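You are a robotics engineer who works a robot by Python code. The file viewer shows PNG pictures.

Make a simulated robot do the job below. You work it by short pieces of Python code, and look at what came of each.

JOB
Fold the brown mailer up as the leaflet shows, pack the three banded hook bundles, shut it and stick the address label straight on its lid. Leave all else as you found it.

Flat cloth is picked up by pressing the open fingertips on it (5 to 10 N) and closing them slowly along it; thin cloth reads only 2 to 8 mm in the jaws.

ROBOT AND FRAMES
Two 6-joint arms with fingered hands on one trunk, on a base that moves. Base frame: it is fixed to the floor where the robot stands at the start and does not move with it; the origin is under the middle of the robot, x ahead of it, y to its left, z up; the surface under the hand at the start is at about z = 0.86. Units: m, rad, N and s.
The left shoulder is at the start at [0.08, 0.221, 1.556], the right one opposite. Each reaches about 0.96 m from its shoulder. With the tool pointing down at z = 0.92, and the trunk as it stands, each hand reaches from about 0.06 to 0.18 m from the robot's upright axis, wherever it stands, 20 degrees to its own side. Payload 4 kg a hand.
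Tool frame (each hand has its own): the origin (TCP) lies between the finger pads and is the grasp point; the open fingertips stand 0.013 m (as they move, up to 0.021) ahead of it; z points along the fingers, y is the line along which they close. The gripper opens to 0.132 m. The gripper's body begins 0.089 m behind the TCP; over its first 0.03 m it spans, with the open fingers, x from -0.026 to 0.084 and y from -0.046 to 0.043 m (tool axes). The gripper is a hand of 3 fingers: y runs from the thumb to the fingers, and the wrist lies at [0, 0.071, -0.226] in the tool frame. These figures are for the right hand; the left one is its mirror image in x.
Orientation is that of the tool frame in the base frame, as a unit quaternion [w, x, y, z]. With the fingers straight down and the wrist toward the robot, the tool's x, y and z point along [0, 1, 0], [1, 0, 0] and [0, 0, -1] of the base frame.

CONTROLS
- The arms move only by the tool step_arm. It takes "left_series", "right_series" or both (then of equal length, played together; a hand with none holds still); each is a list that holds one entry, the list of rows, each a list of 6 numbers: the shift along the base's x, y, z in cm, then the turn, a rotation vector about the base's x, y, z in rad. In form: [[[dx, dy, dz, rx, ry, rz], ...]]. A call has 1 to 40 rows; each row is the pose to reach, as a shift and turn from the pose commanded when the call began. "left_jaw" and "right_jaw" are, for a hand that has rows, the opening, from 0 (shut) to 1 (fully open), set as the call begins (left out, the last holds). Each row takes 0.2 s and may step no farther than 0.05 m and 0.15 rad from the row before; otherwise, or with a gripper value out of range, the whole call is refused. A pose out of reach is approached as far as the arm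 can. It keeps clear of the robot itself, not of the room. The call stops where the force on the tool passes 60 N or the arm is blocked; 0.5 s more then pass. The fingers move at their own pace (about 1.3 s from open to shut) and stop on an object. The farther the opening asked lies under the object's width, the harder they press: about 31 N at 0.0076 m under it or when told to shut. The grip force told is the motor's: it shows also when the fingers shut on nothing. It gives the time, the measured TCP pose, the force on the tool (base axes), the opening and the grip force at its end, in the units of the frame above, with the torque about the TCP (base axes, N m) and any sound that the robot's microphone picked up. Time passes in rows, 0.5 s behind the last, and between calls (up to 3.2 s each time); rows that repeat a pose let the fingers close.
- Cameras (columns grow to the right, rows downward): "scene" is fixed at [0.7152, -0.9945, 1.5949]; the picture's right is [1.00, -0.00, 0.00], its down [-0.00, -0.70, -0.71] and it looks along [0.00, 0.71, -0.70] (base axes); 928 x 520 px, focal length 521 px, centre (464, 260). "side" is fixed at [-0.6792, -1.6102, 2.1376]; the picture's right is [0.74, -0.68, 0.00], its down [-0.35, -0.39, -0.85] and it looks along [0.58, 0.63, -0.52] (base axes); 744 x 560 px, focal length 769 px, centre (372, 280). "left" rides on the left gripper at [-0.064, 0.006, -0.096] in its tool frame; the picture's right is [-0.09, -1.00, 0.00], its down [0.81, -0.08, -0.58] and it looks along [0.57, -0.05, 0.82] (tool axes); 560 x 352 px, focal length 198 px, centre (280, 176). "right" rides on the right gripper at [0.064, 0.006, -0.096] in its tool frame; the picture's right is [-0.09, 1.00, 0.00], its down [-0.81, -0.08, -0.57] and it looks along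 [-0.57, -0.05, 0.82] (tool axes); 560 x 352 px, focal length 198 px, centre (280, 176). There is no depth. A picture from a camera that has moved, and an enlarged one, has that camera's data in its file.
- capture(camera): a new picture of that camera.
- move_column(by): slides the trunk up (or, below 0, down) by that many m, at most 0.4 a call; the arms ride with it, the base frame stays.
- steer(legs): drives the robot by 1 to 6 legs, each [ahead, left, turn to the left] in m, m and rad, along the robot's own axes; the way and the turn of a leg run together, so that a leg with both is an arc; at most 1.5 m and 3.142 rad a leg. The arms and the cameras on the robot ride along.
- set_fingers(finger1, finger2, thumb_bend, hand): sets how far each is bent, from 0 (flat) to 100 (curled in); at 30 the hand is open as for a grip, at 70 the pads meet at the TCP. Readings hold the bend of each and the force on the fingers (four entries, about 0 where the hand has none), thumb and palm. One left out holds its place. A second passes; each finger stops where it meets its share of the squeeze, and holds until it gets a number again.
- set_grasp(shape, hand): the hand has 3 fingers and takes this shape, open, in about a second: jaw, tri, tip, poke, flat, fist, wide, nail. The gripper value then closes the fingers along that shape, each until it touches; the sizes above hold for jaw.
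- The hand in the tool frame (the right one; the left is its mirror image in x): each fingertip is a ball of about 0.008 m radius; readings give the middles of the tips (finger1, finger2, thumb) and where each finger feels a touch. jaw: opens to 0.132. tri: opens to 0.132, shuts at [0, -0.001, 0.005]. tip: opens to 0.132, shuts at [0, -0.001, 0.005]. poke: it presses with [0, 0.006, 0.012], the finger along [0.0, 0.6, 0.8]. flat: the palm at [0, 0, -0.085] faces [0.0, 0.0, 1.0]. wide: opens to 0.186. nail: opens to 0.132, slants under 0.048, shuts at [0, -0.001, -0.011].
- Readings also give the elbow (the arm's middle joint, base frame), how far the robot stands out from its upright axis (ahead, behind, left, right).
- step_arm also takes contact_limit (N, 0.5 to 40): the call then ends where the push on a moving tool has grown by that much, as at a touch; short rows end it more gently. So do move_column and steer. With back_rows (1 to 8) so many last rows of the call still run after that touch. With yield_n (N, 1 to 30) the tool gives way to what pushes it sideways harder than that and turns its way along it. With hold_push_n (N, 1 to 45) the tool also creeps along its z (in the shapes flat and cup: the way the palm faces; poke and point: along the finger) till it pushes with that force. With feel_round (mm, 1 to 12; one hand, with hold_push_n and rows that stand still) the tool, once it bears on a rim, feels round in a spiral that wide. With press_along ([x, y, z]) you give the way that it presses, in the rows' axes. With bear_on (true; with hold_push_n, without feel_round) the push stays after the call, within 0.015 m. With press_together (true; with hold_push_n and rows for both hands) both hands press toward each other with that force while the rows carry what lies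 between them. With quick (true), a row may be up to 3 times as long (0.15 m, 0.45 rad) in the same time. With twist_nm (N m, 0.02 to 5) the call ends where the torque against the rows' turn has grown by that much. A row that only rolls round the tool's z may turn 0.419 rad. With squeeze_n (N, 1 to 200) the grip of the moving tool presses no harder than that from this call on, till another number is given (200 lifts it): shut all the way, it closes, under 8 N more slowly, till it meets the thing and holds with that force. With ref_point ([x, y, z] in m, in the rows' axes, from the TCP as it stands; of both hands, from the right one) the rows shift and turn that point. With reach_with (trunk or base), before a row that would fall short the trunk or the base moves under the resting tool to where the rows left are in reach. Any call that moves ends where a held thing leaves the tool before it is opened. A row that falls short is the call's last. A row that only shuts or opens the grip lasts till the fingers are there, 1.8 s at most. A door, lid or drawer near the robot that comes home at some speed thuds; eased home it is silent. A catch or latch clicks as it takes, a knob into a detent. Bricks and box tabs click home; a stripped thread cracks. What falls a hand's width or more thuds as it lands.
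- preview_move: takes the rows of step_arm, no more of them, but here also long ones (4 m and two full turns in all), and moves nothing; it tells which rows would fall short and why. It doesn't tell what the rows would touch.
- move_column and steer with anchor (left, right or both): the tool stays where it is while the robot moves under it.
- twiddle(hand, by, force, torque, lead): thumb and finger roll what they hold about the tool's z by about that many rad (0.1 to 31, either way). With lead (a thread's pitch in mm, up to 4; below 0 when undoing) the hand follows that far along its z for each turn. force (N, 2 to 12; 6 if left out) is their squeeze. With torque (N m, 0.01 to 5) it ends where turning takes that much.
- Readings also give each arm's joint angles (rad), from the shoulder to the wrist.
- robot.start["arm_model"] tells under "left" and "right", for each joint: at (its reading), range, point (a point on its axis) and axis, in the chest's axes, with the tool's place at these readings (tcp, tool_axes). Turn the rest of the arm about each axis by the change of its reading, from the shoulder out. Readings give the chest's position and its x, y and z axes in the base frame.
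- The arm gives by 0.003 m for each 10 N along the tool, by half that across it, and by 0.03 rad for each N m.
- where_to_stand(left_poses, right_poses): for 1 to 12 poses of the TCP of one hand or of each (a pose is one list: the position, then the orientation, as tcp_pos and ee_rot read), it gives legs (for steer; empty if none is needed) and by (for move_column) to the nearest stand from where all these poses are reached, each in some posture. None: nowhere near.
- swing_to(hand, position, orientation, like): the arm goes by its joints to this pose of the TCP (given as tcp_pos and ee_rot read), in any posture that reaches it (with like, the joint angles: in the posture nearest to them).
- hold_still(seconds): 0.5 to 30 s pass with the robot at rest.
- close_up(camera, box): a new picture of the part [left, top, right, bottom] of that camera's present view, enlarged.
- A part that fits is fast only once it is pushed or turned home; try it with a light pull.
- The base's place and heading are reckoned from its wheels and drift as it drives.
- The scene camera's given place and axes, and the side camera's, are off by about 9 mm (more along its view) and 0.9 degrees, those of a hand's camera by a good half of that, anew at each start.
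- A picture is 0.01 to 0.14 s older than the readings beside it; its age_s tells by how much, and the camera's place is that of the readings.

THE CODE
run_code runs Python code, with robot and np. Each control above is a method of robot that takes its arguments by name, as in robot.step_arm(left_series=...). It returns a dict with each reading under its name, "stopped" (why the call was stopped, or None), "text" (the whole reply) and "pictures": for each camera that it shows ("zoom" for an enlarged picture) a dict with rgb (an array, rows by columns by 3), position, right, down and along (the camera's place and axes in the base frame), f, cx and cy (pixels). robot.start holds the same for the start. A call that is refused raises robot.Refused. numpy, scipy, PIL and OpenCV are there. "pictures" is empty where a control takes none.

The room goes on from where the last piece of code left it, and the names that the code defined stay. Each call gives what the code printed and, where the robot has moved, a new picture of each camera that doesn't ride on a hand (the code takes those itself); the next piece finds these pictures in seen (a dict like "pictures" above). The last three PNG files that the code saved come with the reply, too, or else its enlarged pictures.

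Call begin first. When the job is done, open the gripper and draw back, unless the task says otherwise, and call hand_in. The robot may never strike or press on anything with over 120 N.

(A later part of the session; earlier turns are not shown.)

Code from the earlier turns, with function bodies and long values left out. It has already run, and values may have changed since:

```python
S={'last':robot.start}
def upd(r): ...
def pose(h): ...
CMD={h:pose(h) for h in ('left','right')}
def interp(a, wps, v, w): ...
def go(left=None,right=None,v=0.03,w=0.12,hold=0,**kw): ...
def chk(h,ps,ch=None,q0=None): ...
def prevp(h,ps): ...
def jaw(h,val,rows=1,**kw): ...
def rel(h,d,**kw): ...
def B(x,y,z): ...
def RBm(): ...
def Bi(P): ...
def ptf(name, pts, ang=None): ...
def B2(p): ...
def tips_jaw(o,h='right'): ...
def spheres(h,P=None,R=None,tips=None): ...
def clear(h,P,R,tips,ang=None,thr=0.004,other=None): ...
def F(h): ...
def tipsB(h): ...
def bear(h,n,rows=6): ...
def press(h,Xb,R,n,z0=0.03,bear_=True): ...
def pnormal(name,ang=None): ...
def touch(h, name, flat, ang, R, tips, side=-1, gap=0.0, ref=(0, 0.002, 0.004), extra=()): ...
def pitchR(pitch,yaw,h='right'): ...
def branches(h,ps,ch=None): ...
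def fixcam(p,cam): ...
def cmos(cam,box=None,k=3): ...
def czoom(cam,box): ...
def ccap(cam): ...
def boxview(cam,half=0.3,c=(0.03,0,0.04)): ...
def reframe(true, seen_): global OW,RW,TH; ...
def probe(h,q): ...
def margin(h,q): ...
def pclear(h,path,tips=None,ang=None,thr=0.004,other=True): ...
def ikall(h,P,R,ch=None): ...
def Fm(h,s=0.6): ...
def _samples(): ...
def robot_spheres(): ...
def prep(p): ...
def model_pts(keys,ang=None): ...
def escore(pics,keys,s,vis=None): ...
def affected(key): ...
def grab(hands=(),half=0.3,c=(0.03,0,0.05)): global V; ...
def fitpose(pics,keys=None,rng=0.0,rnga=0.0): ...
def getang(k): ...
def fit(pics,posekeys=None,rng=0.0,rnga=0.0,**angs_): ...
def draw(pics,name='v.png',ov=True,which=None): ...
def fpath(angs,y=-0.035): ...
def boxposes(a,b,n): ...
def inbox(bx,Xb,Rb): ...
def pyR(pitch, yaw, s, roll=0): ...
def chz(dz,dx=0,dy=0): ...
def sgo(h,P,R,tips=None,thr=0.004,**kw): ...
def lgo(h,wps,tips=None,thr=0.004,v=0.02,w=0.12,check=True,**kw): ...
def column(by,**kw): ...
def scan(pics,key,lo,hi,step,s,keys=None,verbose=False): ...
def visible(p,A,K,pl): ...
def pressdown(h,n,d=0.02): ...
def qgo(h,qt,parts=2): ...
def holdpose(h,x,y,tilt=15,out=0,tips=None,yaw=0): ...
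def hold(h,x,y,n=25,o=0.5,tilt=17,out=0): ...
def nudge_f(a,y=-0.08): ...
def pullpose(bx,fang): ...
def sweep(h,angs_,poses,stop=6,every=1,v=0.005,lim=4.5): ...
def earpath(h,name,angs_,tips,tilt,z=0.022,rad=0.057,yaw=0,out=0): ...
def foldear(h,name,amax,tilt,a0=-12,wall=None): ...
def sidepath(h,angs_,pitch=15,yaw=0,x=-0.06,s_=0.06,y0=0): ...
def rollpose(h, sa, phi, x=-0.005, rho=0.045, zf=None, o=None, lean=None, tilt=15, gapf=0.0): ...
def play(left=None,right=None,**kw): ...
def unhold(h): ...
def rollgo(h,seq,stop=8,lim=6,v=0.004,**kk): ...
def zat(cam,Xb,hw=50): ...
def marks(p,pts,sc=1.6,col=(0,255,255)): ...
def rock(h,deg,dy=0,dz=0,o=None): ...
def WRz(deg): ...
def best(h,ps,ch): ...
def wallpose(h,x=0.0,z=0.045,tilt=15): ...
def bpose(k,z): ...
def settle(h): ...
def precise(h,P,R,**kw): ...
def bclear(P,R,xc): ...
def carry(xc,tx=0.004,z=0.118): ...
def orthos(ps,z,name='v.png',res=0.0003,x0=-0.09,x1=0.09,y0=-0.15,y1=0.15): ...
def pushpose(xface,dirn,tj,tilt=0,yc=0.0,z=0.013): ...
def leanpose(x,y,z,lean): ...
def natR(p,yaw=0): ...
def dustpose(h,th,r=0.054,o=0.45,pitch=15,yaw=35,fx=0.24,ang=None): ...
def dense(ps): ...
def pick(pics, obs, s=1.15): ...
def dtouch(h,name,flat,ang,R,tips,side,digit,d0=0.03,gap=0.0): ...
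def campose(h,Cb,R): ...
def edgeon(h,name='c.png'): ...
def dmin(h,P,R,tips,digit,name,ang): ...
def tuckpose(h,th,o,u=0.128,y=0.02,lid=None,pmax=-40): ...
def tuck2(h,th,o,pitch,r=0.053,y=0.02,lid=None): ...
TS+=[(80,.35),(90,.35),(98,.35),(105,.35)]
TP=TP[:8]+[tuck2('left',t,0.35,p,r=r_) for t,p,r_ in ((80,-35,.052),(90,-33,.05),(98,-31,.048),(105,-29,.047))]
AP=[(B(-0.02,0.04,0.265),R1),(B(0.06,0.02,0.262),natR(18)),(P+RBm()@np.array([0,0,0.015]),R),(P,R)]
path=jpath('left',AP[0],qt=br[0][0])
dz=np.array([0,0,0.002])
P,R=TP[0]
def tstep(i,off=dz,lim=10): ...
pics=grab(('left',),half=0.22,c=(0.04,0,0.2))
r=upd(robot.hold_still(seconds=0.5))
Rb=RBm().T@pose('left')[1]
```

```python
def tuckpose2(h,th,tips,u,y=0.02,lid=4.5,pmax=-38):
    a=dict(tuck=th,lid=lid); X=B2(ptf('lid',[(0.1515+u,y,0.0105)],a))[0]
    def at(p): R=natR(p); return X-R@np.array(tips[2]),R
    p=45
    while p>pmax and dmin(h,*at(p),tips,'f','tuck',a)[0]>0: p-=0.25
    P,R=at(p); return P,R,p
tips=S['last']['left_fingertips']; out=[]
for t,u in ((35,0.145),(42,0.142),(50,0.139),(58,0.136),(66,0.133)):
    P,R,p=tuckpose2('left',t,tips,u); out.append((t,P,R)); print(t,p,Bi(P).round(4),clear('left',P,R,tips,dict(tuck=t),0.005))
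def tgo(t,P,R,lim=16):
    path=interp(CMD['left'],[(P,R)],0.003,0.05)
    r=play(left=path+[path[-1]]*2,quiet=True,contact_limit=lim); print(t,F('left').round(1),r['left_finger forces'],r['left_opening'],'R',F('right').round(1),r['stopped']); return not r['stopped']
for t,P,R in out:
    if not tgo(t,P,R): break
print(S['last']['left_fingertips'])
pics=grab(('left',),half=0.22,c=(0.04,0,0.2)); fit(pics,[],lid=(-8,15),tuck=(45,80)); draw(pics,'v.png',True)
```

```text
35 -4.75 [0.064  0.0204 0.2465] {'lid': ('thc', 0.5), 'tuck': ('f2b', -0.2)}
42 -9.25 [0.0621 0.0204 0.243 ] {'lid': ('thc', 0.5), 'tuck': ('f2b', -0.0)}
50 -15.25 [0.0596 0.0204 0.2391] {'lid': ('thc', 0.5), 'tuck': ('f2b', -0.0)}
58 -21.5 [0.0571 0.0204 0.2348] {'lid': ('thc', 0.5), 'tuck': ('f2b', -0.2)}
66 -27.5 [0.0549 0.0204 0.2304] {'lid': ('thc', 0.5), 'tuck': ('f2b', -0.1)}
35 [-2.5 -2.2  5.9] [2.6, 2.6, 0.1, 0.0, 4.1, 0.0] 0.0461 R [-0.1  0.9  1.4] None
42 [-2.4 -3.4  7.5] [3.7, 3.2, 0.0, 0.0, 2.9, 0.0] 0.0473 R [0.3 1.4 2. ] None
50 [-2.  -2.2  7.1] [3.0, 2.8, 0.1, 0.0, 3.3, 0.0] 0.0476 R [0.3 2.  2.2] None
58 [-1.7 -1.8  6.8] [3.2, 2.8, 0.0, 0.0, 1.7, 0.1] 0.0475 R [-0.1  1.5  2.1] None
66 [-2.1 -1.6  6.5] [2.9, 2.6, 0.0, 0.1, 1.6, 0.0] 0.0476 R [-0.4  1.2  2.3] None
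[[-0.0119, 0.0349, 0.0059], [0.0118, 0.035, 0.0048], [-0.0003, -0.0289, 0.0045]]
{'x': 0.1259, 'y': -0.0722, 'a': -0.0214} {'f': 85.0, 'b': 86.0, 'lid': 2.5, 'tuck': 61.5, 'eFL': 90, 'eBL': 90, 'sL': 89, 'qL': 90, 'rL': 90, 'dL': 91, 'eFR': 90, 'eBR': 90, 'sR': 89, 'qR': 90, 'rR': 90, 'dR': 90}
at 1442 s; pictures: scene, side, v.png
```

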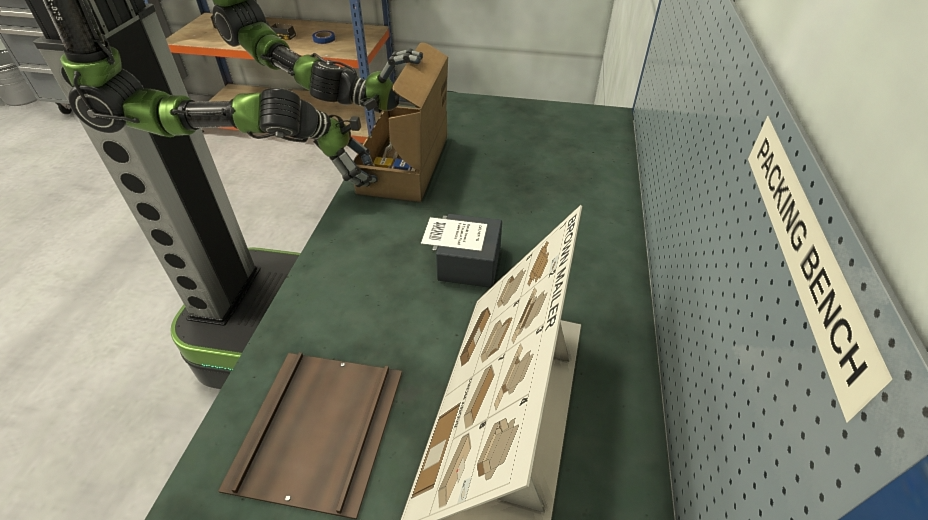

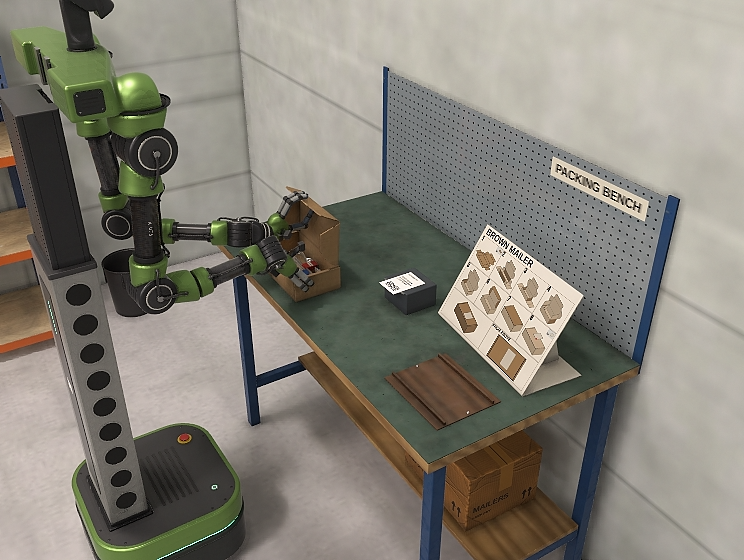

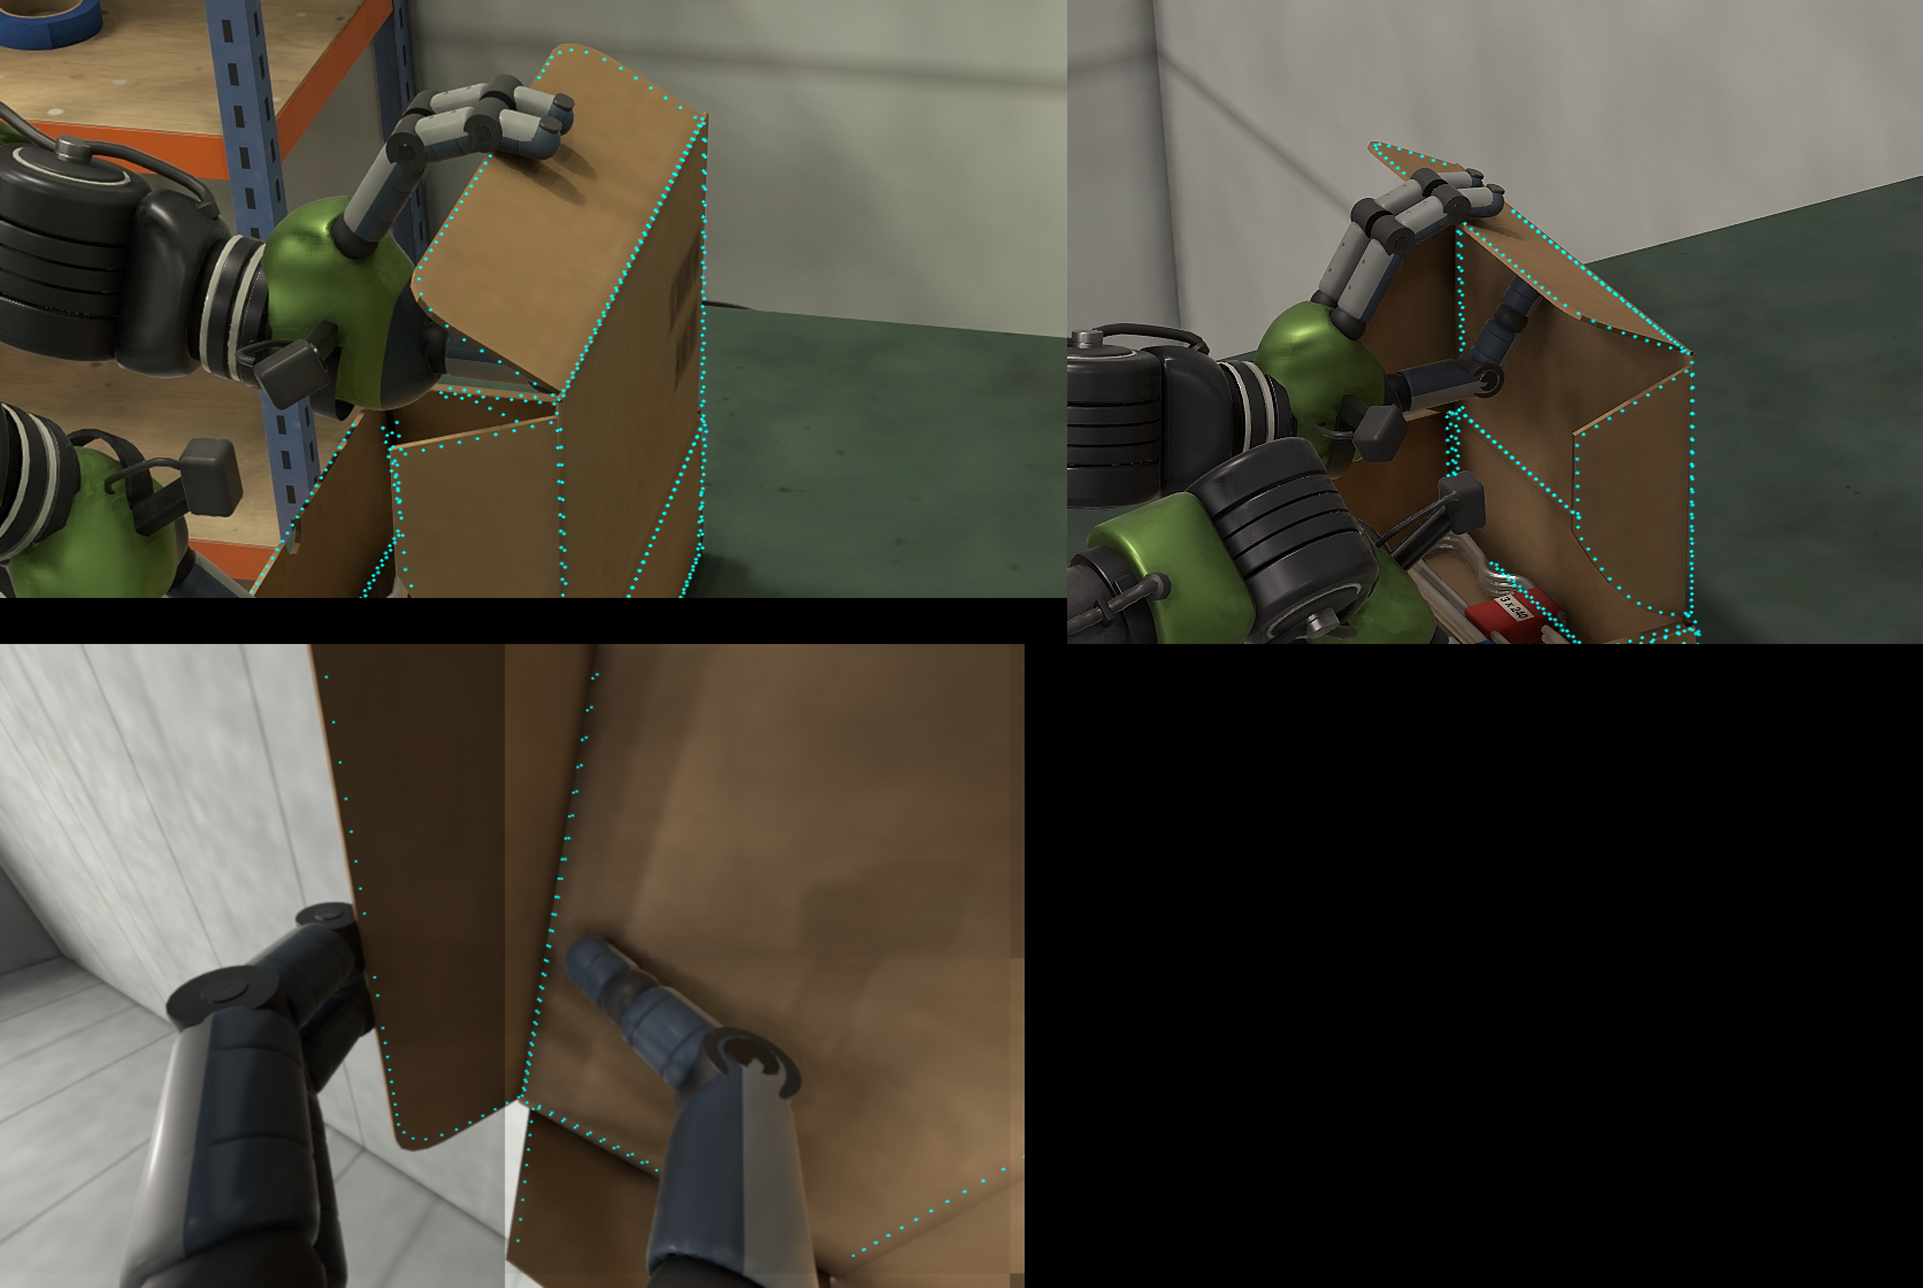

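```python
tips=S['last']['left_fingertips']; R=CMD['left'][1]
Hh=B2(ptf('tuck',[(0.301,0.02),(0.401,0.02)])); ft=pose('left')[0]+R@((np.array(tips[0])+tips[1])/2); r0=(ft-Hh[0])@(Hh[1]-Hh[0])/0.1; print(r0)
f=lambda t,l,r_: dtouch('left','tuck',(0.301+r_,0.02),dict(tuck=t,lid=l),R,tips,-1,'f')
off=CMD['left'][0]-f(61.5,2.5,r0); print(off)
out=[(t,f(t,l,r_)+off,R) for t,l,r_ in ((70,3,r0),(78,3.5,r0),(86,4,r0+.001),(93,4.5,r0+.002),(100,4.5,r0+.003))]
for t,P,R in out: print(t,Bi(P).round(4),clear('left',P,R,tips,dict(tuck=t,lid=4),0.025,spheres('right')))
for t,P,R in out:
    if not tgo(t,P,R): break
pics=grab(('left',),half=0.22,c=(0.04,0,0.2)); fit(pics,[],lid=(-8,15),tuck=(85,115)); draw(pics,'v.png',True)
```

```text
0.05401796395314019
[-0.0025  0.0009 -0.0023]
70 [0.0468 0.0204 0.2213] {'lid': ('thc', 7.3), 'tuck': ('f2c', -1.1)}
78 [0.0409 0.0204 0.2119] {'lid': ('thc', 13.2), 'tuck': ('f2c', -1.9)}
86 [0.036  0.0204 0.2039] {'lid': ('thc', 18.1), 'tuck': ('f2c', -2.5)}
93 [0.0324 0.0204 0.1966] {'lid': ('thc', 21.7), 'tuck': ('f2c', -2.6)}
100 [0.0311 0.0204 0.1894] {'f': ('wrist', 19.8), 'lid': ('thc', 23.1), 'tuck': ('f2c', -2.1)}
70 [-1.2 -0.8  5.1] [2.5, 2.2, 0.1, 0.1, 0.9, 0.1] 0.0523 R [0.6 1.2 3. ] None
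78 [-0.9  0.   4.5] [2.5, 2.6, 0.0, 0.0, 0.0, 0.1] 0.0531 R [ 1.  -0.   2.1] None
86 [-1.6 -1.4  5.1] [2.4, 2.2, 0.0, 0.1, 0.0, 0.0] 0.0537 R [-0.4  0.4  1.1] None
93 [-1.9 -1.4  3.9] [2.5, 2.2, 0.0, 0.1, 0.1, 0.0] 0.0526 R [0.1 1.3 2.3] None
100 [-1.5 -2.2  4.9] [2.1, 2.1, 0.0, 0.1, 0.1, 0.0] 0.053 R [0.1 1.7 3. ] None
{'x': 0.1259, 'y': -0.0722, 'a': -0.0214} {'f': 85.0, 'b': 86.0, 'lid': 9.0, 'tuck': 96.5, 'eFL': 90, 'eBL': 90, 'sL': 89, 'qL': 90, 'rL': 90, 'dL': 91, 'eFR': 90, 'eBR': 90, 'sR': 89, 'qR': 90, 'rR': 90, 'dR': 90}
at 1450 s; pictures: scene, side, v.png
```

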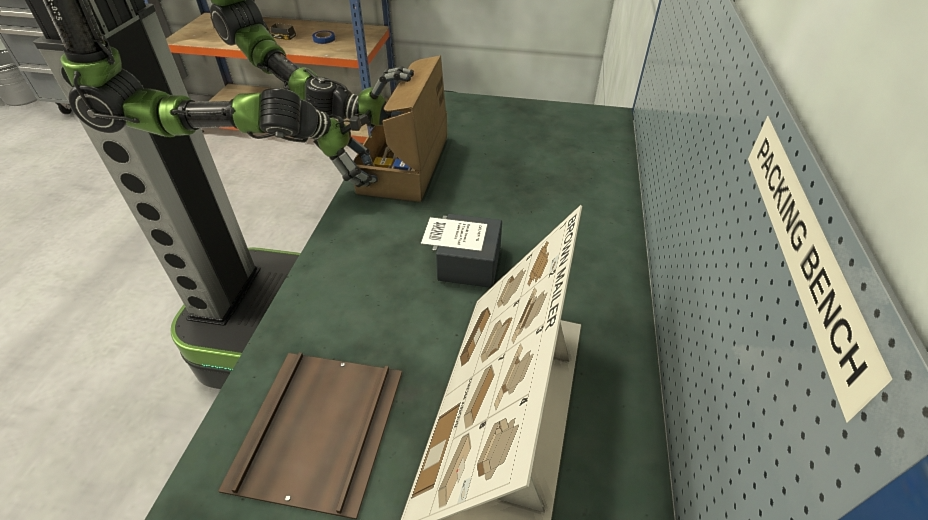

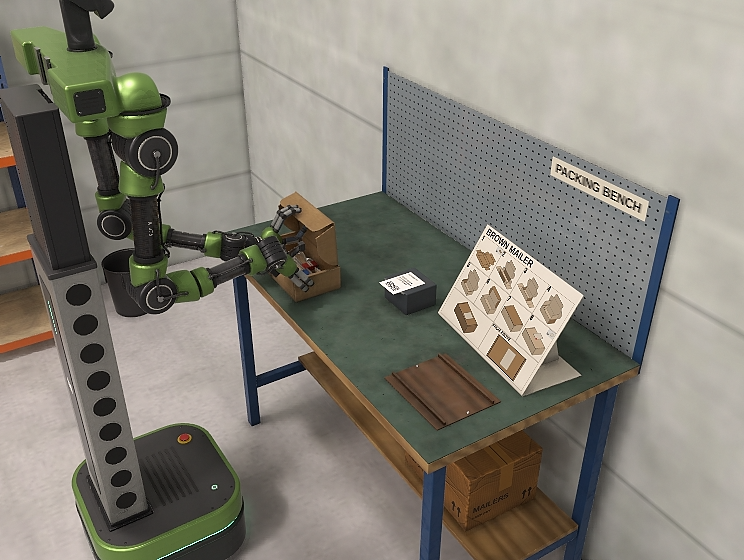

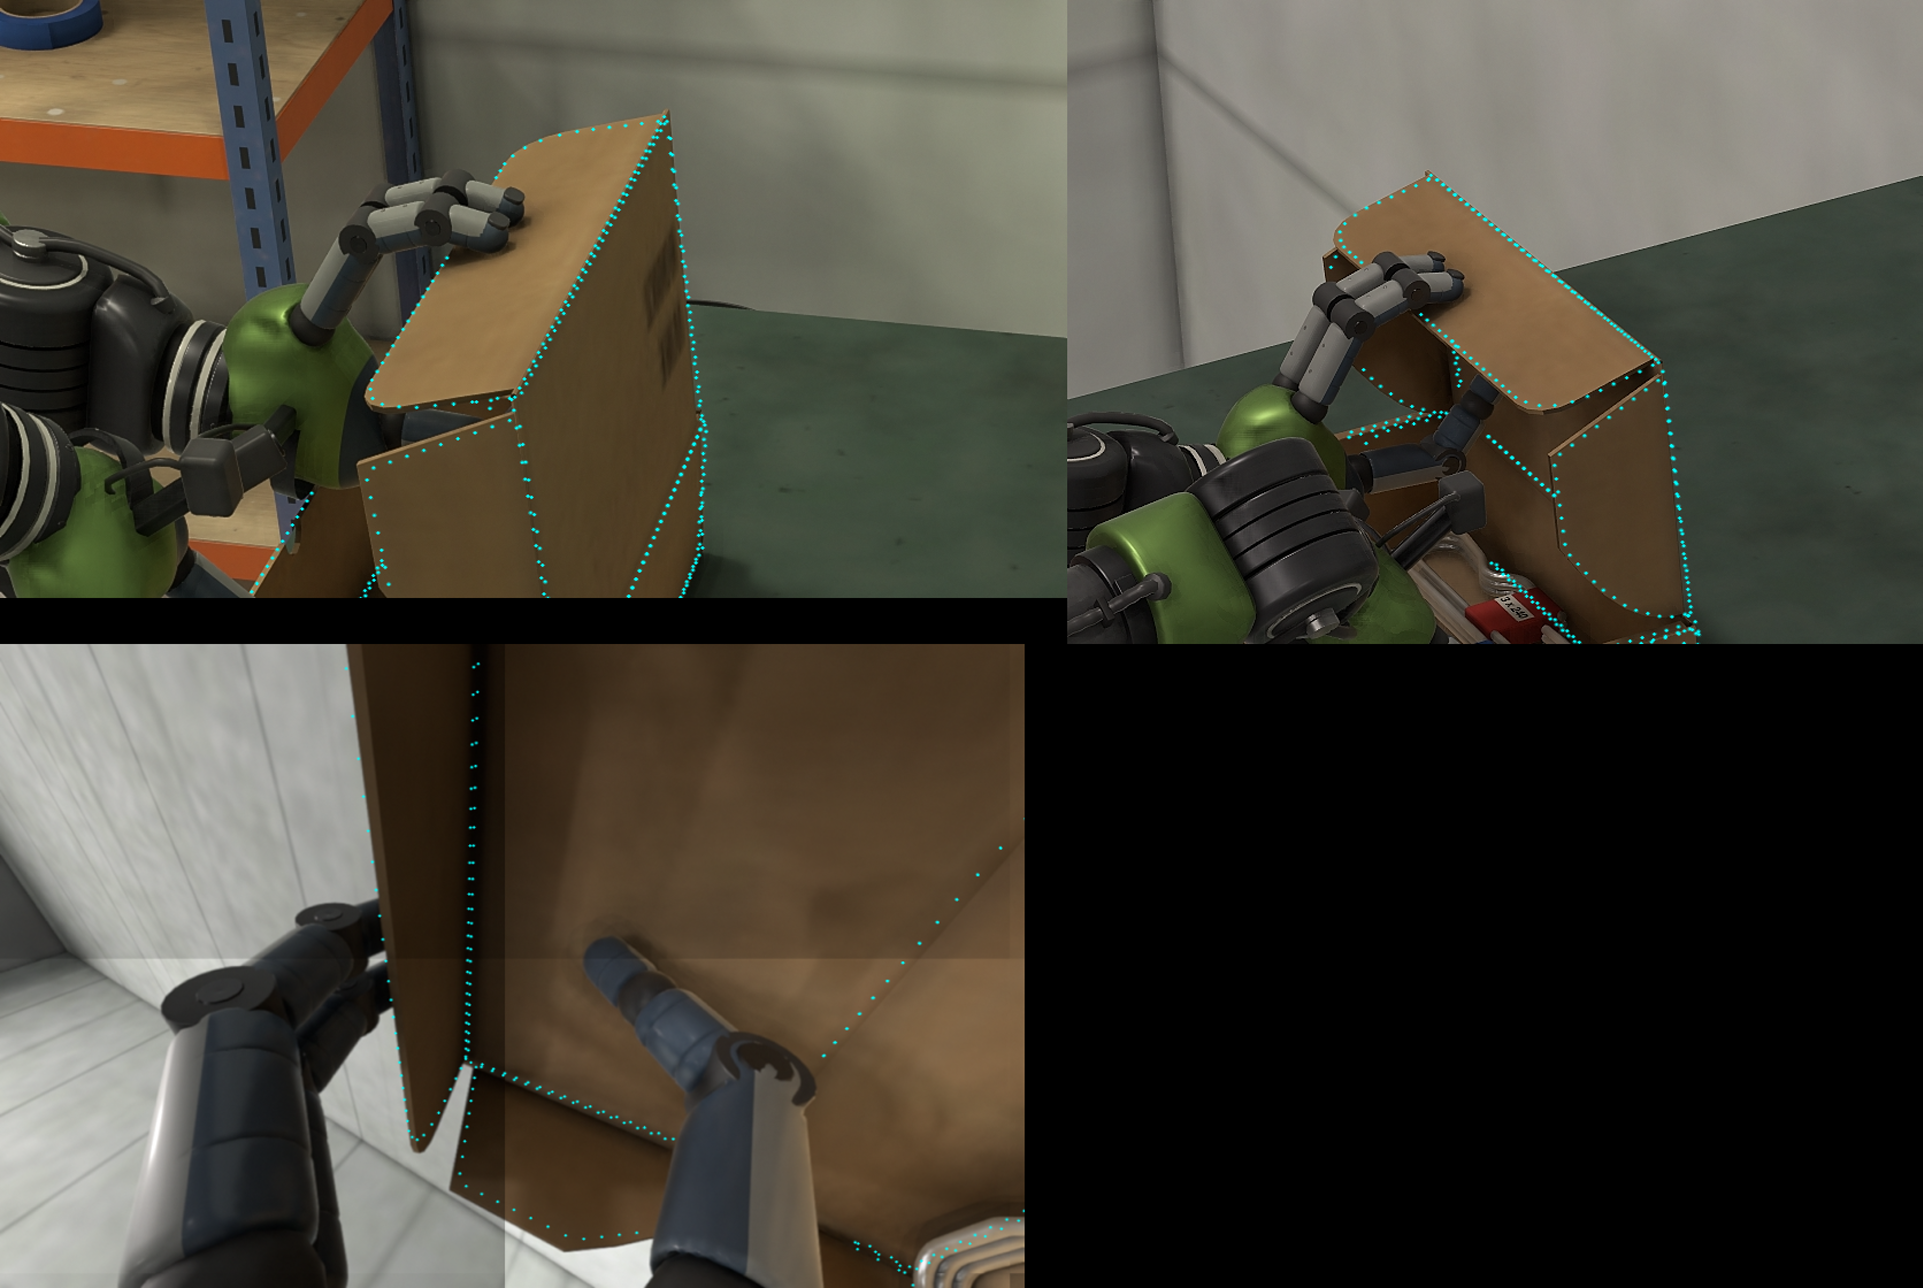

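```python
tgo(105,CMD['left'][0]+RBm()@np.array([0.003,0,-0.008]),CMD['left'][1])
pics=grab(('left',),half=0.22,c=(0.04,0,0.2)); fit(pics,[],lid=(-8,15),tuck=(95,115))
R=CMD['left'][1]; P0=CMD['left'][0].copy()
for d in ([-0.002,0,0.012],[-0.002,0,0.024],[-0.001,0,0.036],[-0.003,0,0.048]):
    tgo(d[2],P0+RBm()@np.array(d),R)
pics=grab(('left',),half=0.22,c=(0.04,0,0.2)); fit(pics,[],lid=(-8,15),tuck=(55,90)); draw(pics,'v.png',True)
print(clear('left',*pose('left'),S['last']['left_fingertips'],None,0.02))
```

```text
105 [-1.9 -0.9  4.5] [2.5, 2.4, 0.0, 0.1, 0.0, 0.0] 0.0533 R [-1.3  0.7  2. ] None
{'x': 0.1259, 'y': -0.0722, 'a': -0.0214} {'f': 85.0, 'b': 86.0, 'lid': 8.5, 'tuck': 106.5, 'eFL': 90, 'eBL': 90, 'sL': 89, 'qL': 90, 'rL': 90, 'dL': 91, 'eFR': 90, 'eBR': 90, 'sR': 89, 'qR': 90, 'rR': 90, 'dR': 90}
0.012 [-0.4 -1.9  2.6] [1.0, 1.1, 0.0, 0.0, 0.0, 0.1] 0.052 R [-0.5  1.   2.6] None
0.024 [-0.3  0.1  0.7] [0.6, 0.5, 0.1, 0.0, 0.0, 0.0] 0.0523 R [-1.4  0.1  2.9] None
0.036 [0.1 0.1 0.4] [0.1, 0.1, 0.0, 0.0, 0.0, 0.0] 0.0534 R [-1.   0.   2.6] None
0.048 [-0.1  0.1  1.1] [0.1, 0.1, 0.0, 0.1, 0.1, 0.0] 0.0534 R [-0.8  0.5  2.6] None
{'x': 0.1259, 'y': -0.0722, 'a': -0.0214} {'f': 85.0, 'b': 86.0, 'lid': 7.0, 'tuck': 73.0, 'eFL': 90, 'eBL': 90, 'sL': 89, 'qL': 90, 'rL': 90, 'dL': 91, 'eFR': 90, 'eBR': 90, 'sR': 89, 'qR': 90, 'rR': 90, 'dR': 90}
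{'lid': ('thc', 13.4), 'tuck': ('f2c', 9.3)}
at 1459 s; pictures: scene, side, v.png
```

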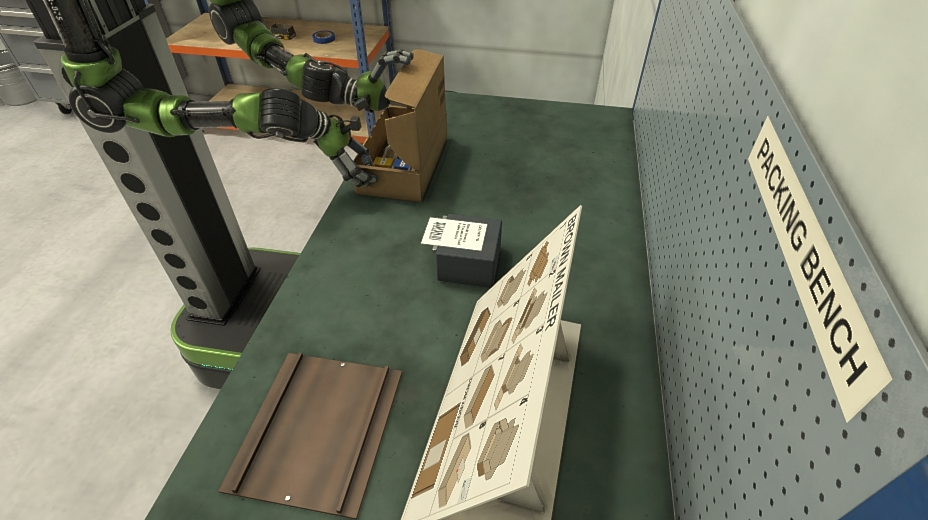

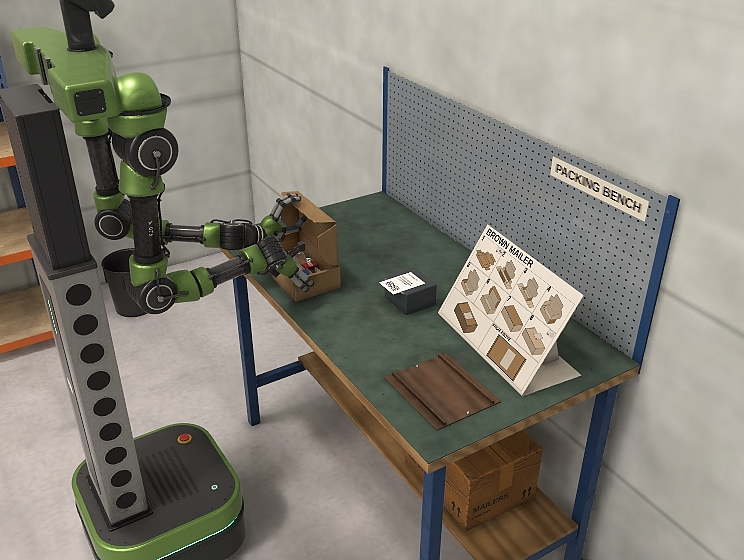

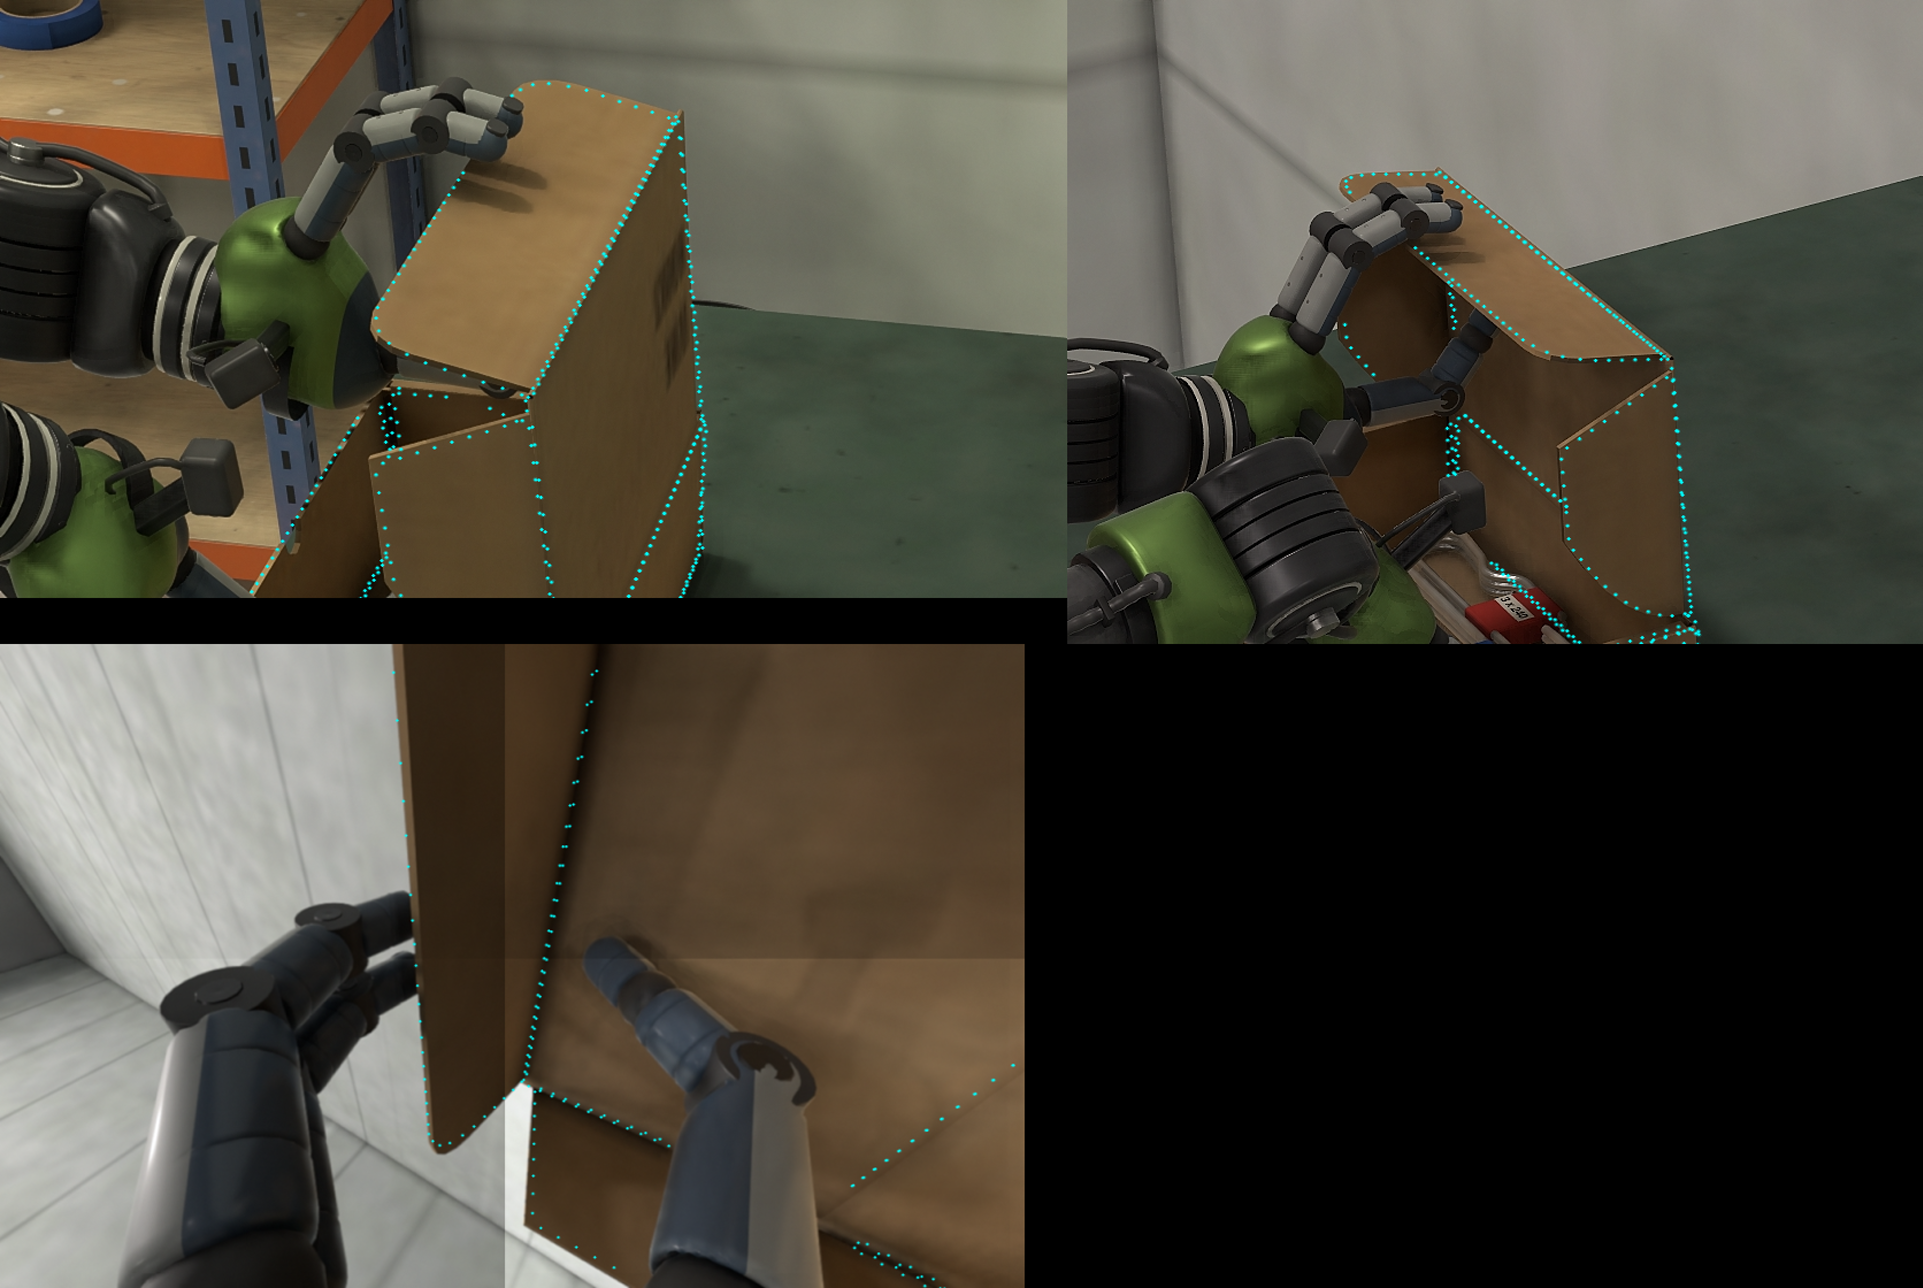

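```python
R=CMD['left'][1]
wps=[(B(0.0,0.02,0.24),natR(-15)),(B(-0.035,0.02,0.25),natR(15))]
print(chk('left',interp(CMD['left'],wps,0.01,0.08)))
r=lgo('left',wps,thr=0.003,v=0.012,quiet=True,contact_limit=3)
def closepose(lam,th,pitch,tips,r=0.045,y=0.0,b=None):
    a=dict(lid=lam,tuck=th); 
    if b: a['b']=b
    R=natR(pitch); X=B2(ptf('tuck',[(0.301+r,y,-0.0100)],a))[0]; return X-R@np.array(tips[2]),R
t35=tips_jaw(0.35,'left')
prof=[(7,66,42),(7,80,42),(12,90,42),(25,95,42),(40,97,43),(55,99,45),(65,100,47),(72,100,48)]
CP=[closepose(l,t,p,t35) for l,t,p in prof]
for (l,t,p),(P,R) in zip(prof,CP): print(l,t,p,Bi(P).round(3),clear('left',P,R,t35,dict(lid=l,tuck=t),0.012), ptf('tuck',[(0.371,0)],dict(lid=l,tuck=t)).round(4))
for dz_ in (0,0.06,0.12):
    print(dz_); branches('left',dense(CP),chz(S['last']['chest position'][2]+dz_))
```

```text
(array([-0.6465, -0.1025,  0.    ,  2.1838, -0.3383, -1.5661,  0.5309]), 0.19, [])
7 66 42 [0.054 0.    0.278] {'tuck': ('thc', -2.1)} [[0.0083 0.     0.251 ]]
7 80 42 [ 0.049 -0.     0.268] {'tuck': ('thc', 0.0)} [[0.0042 0.     0.2344]]
12 90 42 [ 0.033 -0.     0.255] {'tuck': ('thc', -0.0)} [[-0.0087  0.      0.2149]]
25 95 42 [ 0.002 -0.     0.232] {'tuck': ('thc', 0.0)} [[-0.035   0.      0.1855]]
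40 97 43 [-0.027 -0.     0.2  ] {'tuck': ('thc', 0.0)} [[-0.0576  0.      0.1498]]
55 99 45 [-0.046 -0.     0.162] {'lid': ('f1c', 7.2), 'tuck': ('thc', -0.0)} [[-0.0697  0.      0.1101]]
65 100 47 [-0.053  0.     0.135] {'lid': ('f2c', 4.2), 'tuck': ('thc', -0.0)} [[-0.0721  0.      0.0829]]
72 100 48 [-0.055 -0.     0.115] {'f': ('thc', 5.6), 'lid': ('f2c', 0.8), 'tuck': ('thc', -0.0)} [[-0.0717  0.      0.0641]]
0
0.06
0.12
at 1462 s; pictures: scene, side
```

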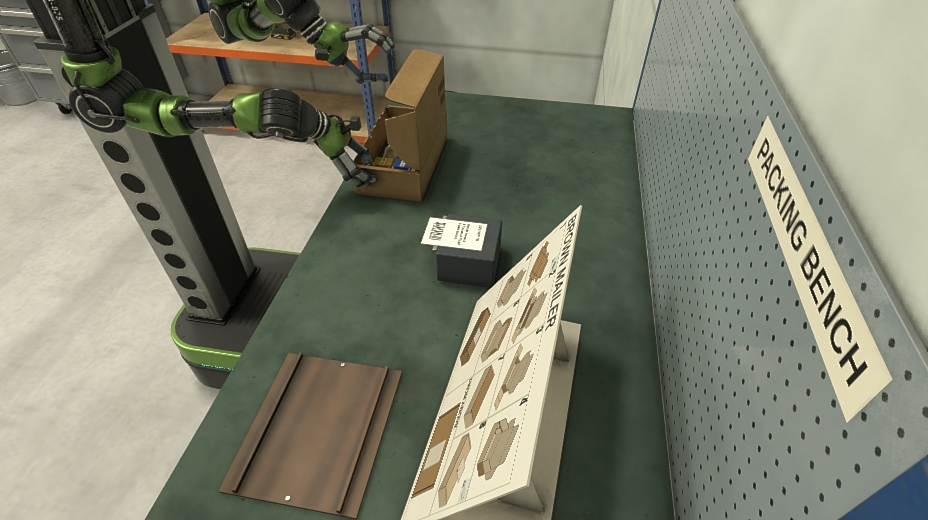

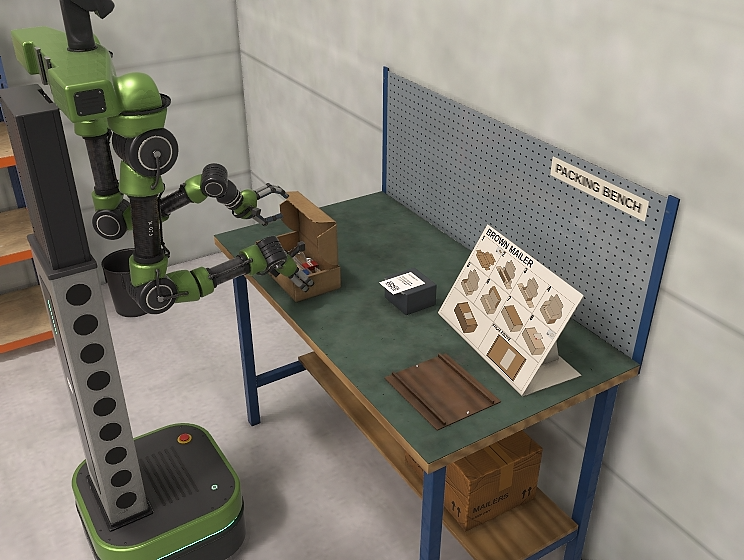

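```python
rel('right',[0,0,0.001],v=0.002,quiet=True); jaw('right',0.3,rows=4); settle('right')
r=lgo('right',[(CMD['right'][0]+RBm()@np.array([-0.03,0,0.06]),None)],thr=0.0,quiet=True,contact_limit=3); jaw('right',0.45,rows=2,squeeze_n=200)
R=pitchR(32,0,'right'); P,R=campose('right',(-0.085,-0.13,0.25),R); print(Bi(P))
r=lgo('right',[(P,R)],thr=0.004,quiet=True); settle('right')
pics=grab(('left','right'),half=0.3,c=(0.03,0,0.12)); fit(pics,['base','sR','b','f'],0.003,0.015,lid=4,tuck=6); draw(pics,'v.png',True)
edgeon('right')
CP=[closepose(l,t,p,t35) for l,t,p in prof]
for dz_ in (0,0.06,0.12):
    print(dz_); branches('left',dense(CP),chz(dz_))
```

```text
[-0.0375 -0.124   0.1449]
{'x': 0.1243, 'y': -0.0725, 'a': -0.0196} {'f': 85.0, 'b': 86.0, 'lid': 6.0, 'tuck': 72.5, 'eFL': 90, 'eBL': 90, 'sL': 89, 'qL': 90, 'rL': 90, 'dL': 91, 'eFR': 90, 'eBR': 90, 'sR': 89, 'qR': 90, 'rR': 90, 'dR': 90}
[-0.0951 -0.1311  0.2564]
0
0.06
  start [-0.47  0.33  1.78 -0.07 -1.99  0.42] end [-0.57  0.03  1.72 -0.02 -1.73  0.54] margin 0.01 bad []
0.12
  start [-0.47  0.28  1.68 -0.06 -1.83  0.43] end [-0.57  0.04  1.55 -0.02 -1.55  0.54] margin 0.18 bad []
at 1472 s; pictures: scene, side, v.png, c.png
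```

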